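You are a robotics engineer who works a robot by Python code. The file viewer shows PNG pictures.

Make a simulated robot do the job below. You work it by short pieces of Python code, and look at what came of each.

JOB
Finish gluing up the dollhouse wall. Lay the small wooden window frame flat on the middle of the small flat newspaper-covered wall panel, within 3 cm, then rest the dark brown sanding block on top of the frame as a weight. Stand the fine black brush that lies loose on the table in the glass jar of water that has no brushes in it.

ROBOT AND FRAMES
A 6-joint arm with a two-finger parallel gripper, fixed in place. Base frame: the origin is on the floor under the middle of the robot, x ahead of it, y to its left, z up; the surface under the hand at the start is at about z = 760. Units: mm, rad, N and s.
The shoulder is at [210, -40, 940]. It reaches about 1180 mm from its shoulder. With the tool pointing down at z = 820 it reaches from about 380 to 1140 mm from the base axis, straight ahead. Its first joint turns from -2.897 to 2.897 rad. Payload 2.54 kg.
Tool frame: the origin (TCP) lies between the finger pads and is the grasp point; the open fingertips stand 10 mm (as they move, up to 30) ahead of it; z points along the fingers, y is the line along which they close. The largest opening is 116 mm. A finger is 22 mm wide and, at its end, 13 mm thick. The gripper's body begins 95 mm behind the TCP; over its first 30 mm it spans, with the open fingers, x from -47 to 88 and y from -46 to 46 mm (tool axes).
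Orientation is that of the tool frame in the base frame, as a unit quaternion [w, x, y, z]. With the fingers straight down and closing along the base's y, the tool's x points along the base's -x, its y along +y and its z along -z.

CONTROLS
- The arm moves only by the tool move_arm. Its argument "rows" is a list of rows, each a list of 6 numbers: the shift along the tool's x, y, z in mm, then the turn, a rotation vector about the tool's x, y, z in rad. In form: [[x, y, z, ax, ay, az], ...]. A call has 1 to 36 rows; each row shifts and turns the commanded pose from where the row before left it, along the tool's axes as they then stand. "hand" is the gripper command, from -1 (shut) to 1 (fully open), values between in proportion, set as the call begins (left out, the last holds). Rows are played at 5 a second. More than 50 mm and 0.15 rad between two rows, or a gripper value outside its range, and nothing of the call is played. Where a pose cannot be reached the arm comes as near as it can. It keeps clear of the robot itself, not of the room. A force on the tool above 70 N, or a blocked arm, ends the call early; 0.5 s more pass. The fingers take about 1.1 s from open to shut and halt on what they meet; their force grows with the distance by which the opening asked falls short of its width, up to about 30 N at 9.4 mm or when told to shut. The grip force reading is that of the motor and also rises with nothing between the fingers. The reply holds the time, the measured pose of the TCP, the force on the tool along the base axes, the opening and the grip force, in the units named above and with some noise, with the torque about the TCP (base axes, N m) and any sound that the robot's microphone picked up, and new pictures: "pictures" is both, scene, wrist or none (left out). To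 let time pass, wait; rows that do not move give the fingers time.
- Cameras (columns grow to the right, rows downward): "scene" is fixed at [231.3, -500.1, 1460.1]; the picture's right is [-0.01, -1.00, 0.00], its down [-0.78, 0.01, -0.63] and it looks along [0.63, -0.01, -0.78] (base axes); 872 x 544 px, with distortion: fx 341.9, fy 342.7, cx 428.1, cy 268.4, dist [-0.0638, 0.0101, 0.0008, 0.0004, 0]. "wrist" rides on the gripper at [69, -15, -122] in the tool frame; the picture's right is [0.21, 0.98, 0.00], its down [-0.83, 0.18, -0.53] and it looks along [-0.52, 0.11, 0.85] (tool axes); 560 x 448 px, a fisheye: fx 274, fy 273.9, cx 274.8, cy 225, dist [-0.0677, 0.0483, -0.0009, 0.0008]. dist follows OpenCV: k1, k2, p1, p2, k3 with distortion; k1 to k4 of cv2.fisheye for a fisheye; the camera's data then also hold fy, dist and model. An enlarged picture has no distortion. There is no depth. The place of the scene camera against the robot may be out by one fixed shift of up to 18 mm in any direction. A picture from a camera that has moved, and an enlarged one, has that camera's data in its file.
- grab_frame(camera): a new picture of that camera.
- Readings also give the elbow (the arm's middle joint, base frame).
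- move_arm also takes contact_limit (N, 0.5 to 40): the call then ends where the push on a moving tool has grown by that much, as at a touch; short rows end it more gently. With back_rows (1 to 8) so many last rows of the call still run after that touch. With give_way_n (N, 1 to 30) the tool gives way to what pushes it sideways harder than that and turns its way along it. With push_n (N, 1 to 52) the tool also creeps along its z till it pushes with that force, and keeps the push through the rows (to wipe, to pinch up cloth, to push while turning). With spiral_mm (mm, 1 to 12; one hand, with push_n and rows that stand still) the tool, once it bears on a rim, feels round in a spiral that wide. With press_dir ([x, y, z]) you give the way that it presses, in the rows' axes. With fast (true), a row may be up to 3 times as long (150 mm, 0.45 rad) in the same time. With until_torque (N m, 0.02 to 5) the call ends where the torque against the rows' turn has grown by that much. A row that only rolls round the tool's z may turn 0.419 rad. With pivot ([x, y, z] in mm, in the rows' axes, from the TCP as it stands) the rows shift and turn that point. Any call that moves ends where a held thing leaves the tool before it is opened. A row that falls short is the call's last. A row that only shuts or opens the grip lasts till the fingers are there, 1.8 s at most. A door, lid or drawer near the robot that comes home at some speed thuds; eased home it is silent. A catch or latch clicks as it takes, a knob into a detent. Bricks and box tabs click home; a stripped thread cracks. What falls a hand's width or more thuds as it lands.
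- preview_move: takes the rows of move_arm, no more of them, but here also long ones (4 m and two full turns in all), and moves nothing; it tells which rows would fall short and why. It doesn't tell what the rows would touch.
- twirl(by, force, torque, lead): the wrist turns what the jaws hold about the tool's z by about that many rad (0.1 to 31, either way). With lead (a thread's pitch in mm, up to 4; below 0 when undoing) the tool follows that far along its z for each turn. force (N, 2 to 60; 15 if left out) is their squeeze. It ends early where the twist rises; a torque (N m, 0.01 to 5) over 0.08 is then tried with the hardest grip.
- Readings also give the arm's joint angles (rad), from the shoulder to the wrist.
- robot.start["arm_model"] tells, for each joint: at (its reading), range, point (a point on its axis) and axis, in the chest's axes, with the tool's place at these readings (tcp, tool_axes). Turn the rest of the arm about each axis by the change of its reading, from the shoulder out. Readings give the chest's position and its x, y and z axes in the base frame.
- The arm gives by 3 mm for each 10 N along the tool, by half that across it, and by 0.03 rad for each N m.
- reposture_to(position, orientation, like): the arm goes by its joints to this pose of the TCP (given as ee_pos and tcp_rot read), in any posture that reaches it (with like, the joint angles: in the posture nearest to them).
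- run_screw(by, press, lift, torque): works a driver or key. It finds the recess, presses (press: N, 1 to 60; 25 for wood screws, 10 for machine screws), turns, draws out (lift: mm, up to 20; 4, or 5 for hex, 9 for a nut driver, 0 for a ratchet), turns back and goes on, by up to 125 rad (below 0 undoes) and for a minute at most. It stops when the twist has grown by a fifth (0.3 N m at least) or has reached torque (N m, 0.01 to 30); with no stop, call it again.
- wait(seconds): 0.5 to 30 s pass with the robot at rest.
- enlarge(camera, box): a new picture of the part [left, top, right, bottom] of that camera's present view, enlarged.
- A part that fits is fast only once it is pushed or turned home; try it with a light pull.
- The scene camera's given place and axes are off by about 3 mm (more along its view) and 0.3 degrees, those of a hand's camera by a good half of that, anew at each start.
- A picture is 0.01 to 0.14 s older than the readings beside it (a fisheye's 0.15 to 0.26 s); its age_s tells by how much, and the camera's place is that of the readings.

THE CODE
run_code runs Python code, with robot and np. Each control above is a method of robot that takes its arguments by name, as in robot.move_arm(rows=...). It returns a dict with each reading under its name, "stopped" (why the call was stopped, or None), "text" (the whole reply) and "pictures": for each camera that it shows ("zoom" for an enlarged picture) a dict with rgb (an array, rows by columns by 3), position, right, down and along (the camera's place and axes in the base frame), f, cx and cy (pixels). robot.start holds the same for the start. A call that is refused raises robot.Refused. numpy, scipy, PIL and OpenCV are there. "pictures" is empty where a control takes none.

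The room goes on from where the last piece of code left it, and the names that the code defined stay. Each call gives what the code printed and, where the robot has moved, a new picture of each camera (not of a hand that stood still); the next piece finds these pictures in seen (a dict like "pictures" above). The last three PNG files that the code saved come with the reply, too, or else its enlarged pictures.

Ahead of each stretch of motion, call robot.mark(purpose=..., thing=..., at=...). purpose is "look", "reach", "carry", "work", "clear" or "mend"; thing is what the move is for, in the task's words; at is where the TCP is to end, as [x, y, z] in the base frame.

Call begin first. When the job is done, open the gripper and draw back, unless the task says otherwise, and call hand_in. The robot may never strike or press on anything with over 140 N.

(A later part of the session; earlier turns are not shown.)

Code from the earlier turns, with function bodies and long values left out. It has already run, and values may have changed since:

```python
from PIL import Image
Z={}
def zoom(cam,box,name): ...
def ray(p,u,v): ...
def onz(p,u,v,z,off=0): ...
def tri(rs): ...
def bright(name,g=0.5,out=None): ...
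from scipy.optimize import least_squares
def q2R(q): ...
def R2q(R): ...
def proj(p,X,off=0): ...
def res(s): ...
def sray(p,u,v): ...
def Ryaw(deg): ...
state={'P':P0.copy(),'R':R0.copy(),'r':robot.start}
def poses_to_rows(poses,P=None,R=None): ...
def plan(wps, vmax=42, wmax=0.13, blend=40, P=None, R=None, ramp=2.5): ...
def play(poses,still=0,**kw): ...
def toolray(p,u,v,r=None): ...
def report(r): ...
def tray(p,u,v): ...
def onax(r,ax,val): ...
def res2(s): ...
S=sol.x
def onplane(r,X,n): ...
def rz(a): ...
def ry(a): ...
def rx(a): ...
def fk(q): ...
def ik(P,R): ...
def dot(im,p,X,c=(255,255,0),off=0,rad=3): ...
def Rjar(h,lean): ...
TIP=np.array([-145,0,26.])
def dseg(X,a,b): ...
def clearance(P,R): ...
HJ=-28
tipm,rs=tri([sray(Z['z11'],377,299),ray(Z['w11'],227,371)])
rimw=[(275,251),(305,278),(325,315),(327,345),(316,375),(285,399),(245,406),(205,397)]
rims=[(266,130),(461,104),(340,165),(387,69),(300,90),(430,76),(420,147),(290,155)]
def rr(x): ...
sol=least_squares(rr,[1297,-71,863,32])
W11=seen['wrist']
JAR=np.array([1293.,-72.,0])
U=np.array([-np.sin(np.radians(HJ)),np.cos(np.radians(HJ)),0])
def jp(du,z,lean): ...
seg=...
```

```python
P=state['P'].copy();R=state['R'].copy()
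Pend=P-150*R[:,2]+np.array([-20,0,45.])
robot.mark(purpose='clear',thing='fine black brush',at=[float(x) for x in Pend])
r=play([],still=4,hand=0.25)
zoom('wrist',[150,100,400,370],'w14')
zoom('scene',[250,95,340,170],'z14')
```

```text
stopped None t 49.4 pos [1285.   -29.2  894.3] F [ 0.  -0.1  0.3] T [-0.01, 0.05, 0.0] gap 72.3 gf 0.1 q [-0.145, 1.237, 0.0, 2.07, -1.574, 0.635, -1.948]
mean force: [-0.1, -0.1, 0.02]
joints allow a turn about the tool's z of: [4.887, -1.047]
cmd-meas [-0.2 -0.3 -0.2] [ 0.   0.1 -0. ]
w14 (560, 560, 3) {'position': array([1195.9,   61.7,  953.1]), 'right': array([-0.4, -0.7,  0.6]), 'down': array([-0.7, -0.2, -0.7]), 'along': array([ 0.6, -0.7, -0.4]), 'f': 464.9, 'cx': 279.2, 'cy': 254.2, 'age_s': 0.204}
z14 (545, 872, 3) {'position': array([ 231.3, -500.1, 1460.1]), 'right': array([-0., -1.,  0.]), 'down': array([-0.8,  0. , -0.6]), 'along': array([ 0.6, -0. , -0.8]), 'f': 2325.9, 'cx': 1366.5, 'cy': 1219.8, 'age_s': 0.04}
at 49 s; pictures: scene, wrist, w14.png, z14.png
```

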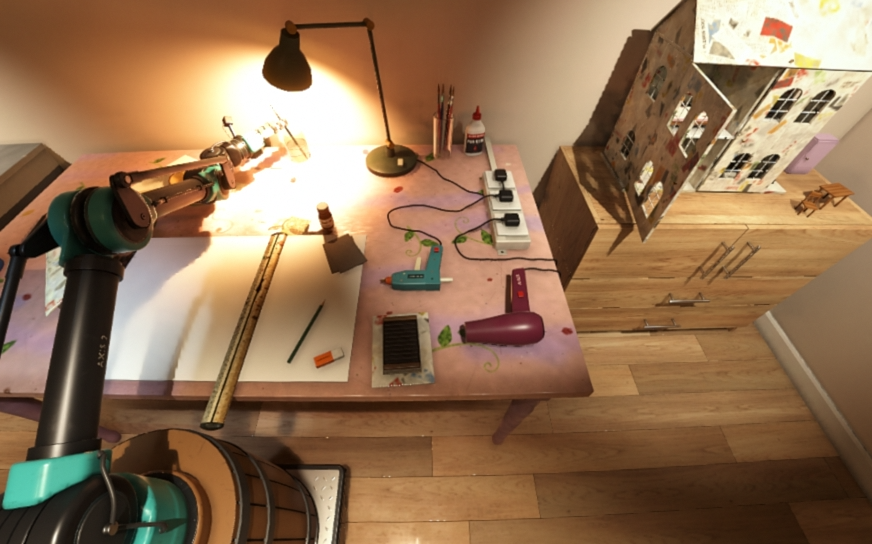

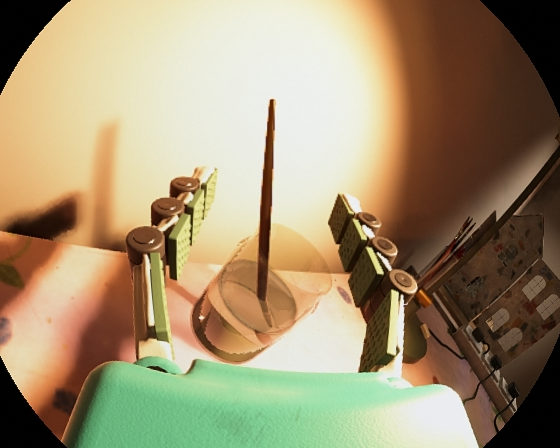

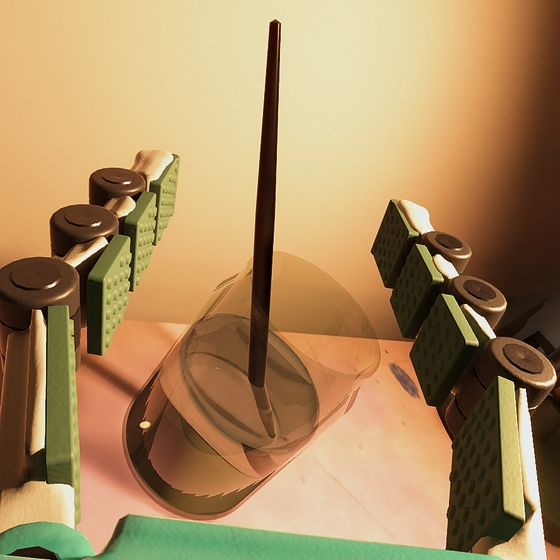

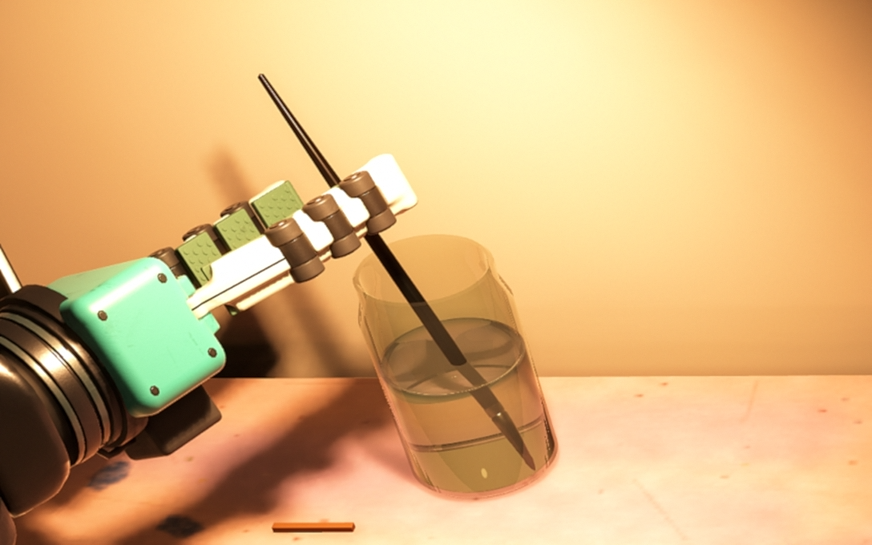

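```python
seg=plan([(P-60*R[:,2]+[0,0,8],R),(Pend,R)],vmax=30,blend=30)
print(robot.preview_move(rows=poses_to_rows(seg))['text'],[round(clearance(*s)[1]) for s in seg])
r=play(seg,hand=1)
zoom('scene',[250,95,340,170],'z15')
zoom('scene',[350,295,500,400],'z16')
a=robot.start['pictures']['scene']['rgb'][100:420,0:620];b=robot.grab_frame(camera='scene')['pictures']['scene']['rgb'][100:420,0:620]
Image.fromarray(np.vstack([a,b])).resize((930,960)).save('cmp.png')
```

```text
every row is in reach [176, 181, 188, 186, 181, 179, 180, 180]
stopped None t 51.6 pos [1133.8   40.6  938.3] F [0.  0.4 1.2] T [-0.02, 0.03, -0.02] gap 115.8 gf 0.0 q [-0.269, 0.902, 0.0, 2.34, -1.573, 0.756, -1.951]
joints allow a turn about the tool's z of: [4.887, -1.047]
cmd-meas [-1.5  0.2  1.1] [ 0.1  0.1 -0.3]
z15 (545, 872, 3) {'position': array([ 231.3, -500.1, 1460.1]), 'right': array([-0., -1.,  0.]), 'down': array([-0.8,  0. , -0.6]), 'along': array([ 0.6, -0. , -0.8]), 'f': 2325.9, 'cx': 1366.5, 'cy': 1219.8, 'age_s': 0.047}
z16 (545, 872, 3) {'position': array([ 231.3, -500.1, 1460.1]), 'right': array([-0., -1.,  0.]), 'down': array([-0.8,  0. , -0.6]), 'along': array([ 0.6, -0. , -0.8]), 'f': 1753.9, 'cx': 452.3, 'cy': -136.4, 'age_s': 0.047}
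at 52 s; pictures: scene, wrist, z15.png, z16.png, cmp.png
```

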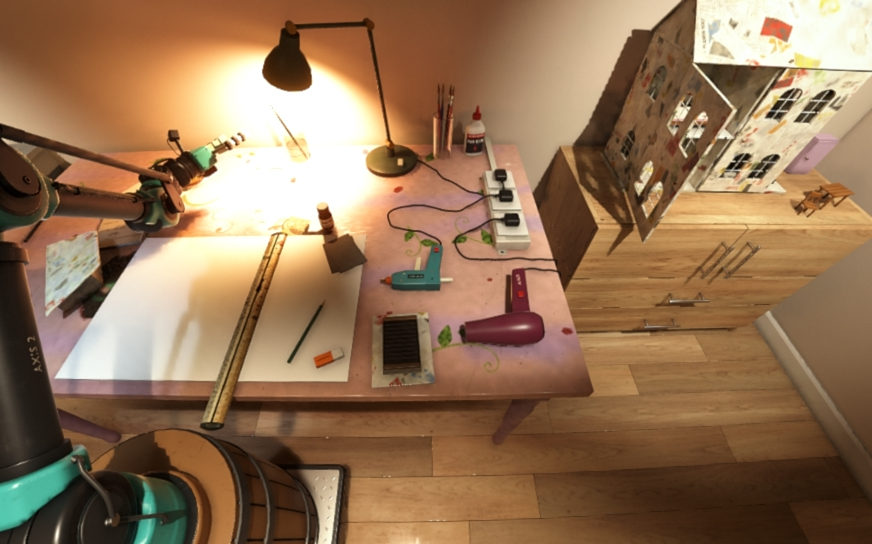

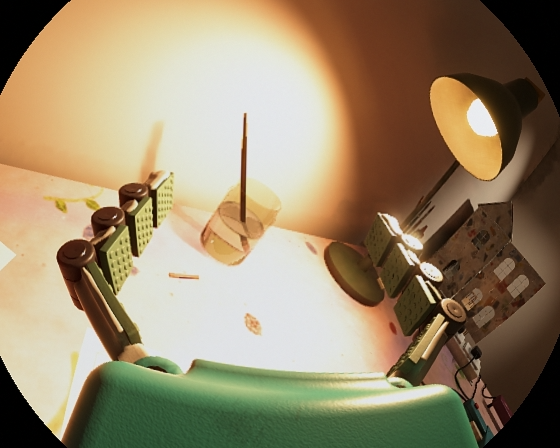

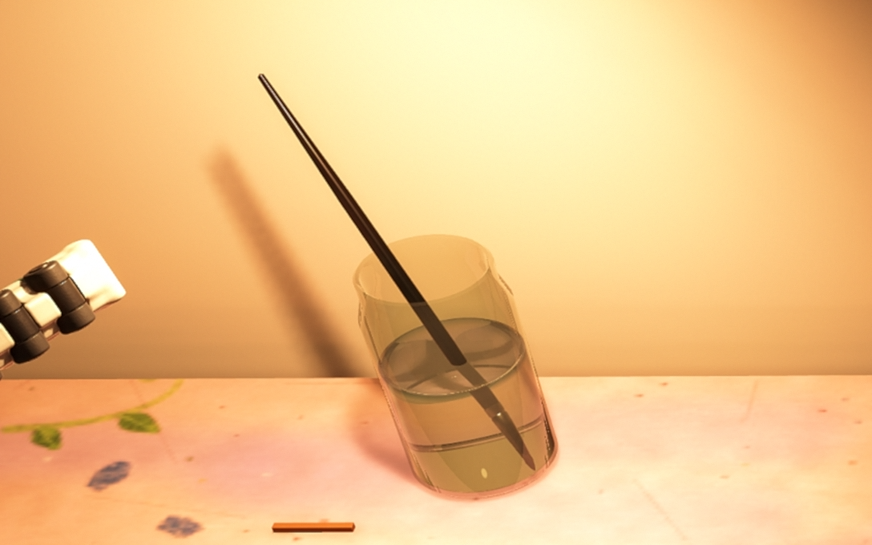

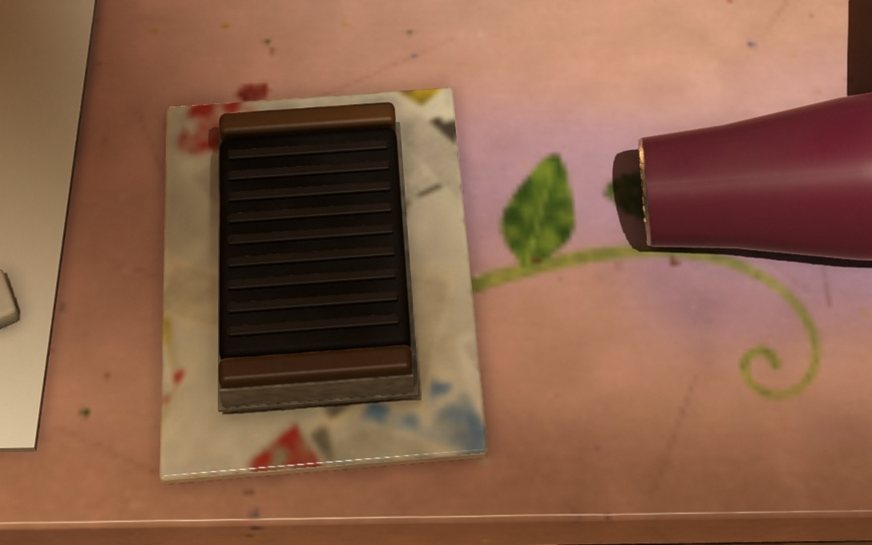

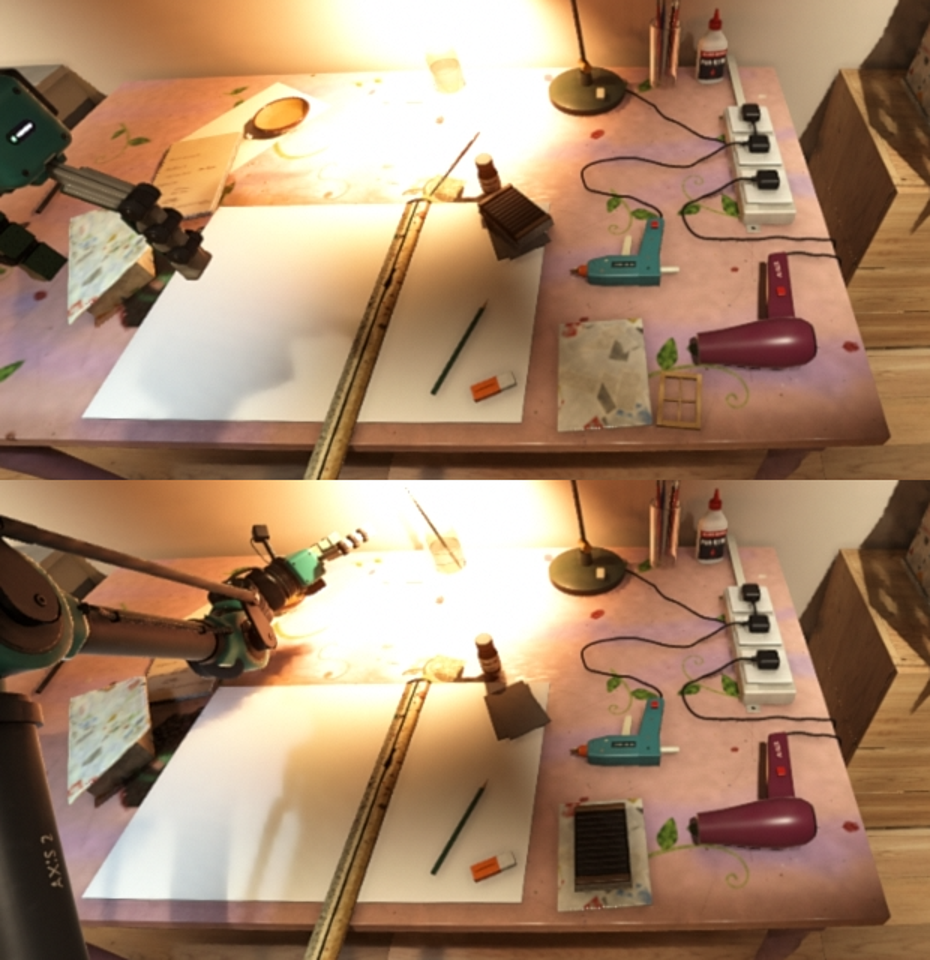

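Request:
hand_in()

```text
Handed in.
```

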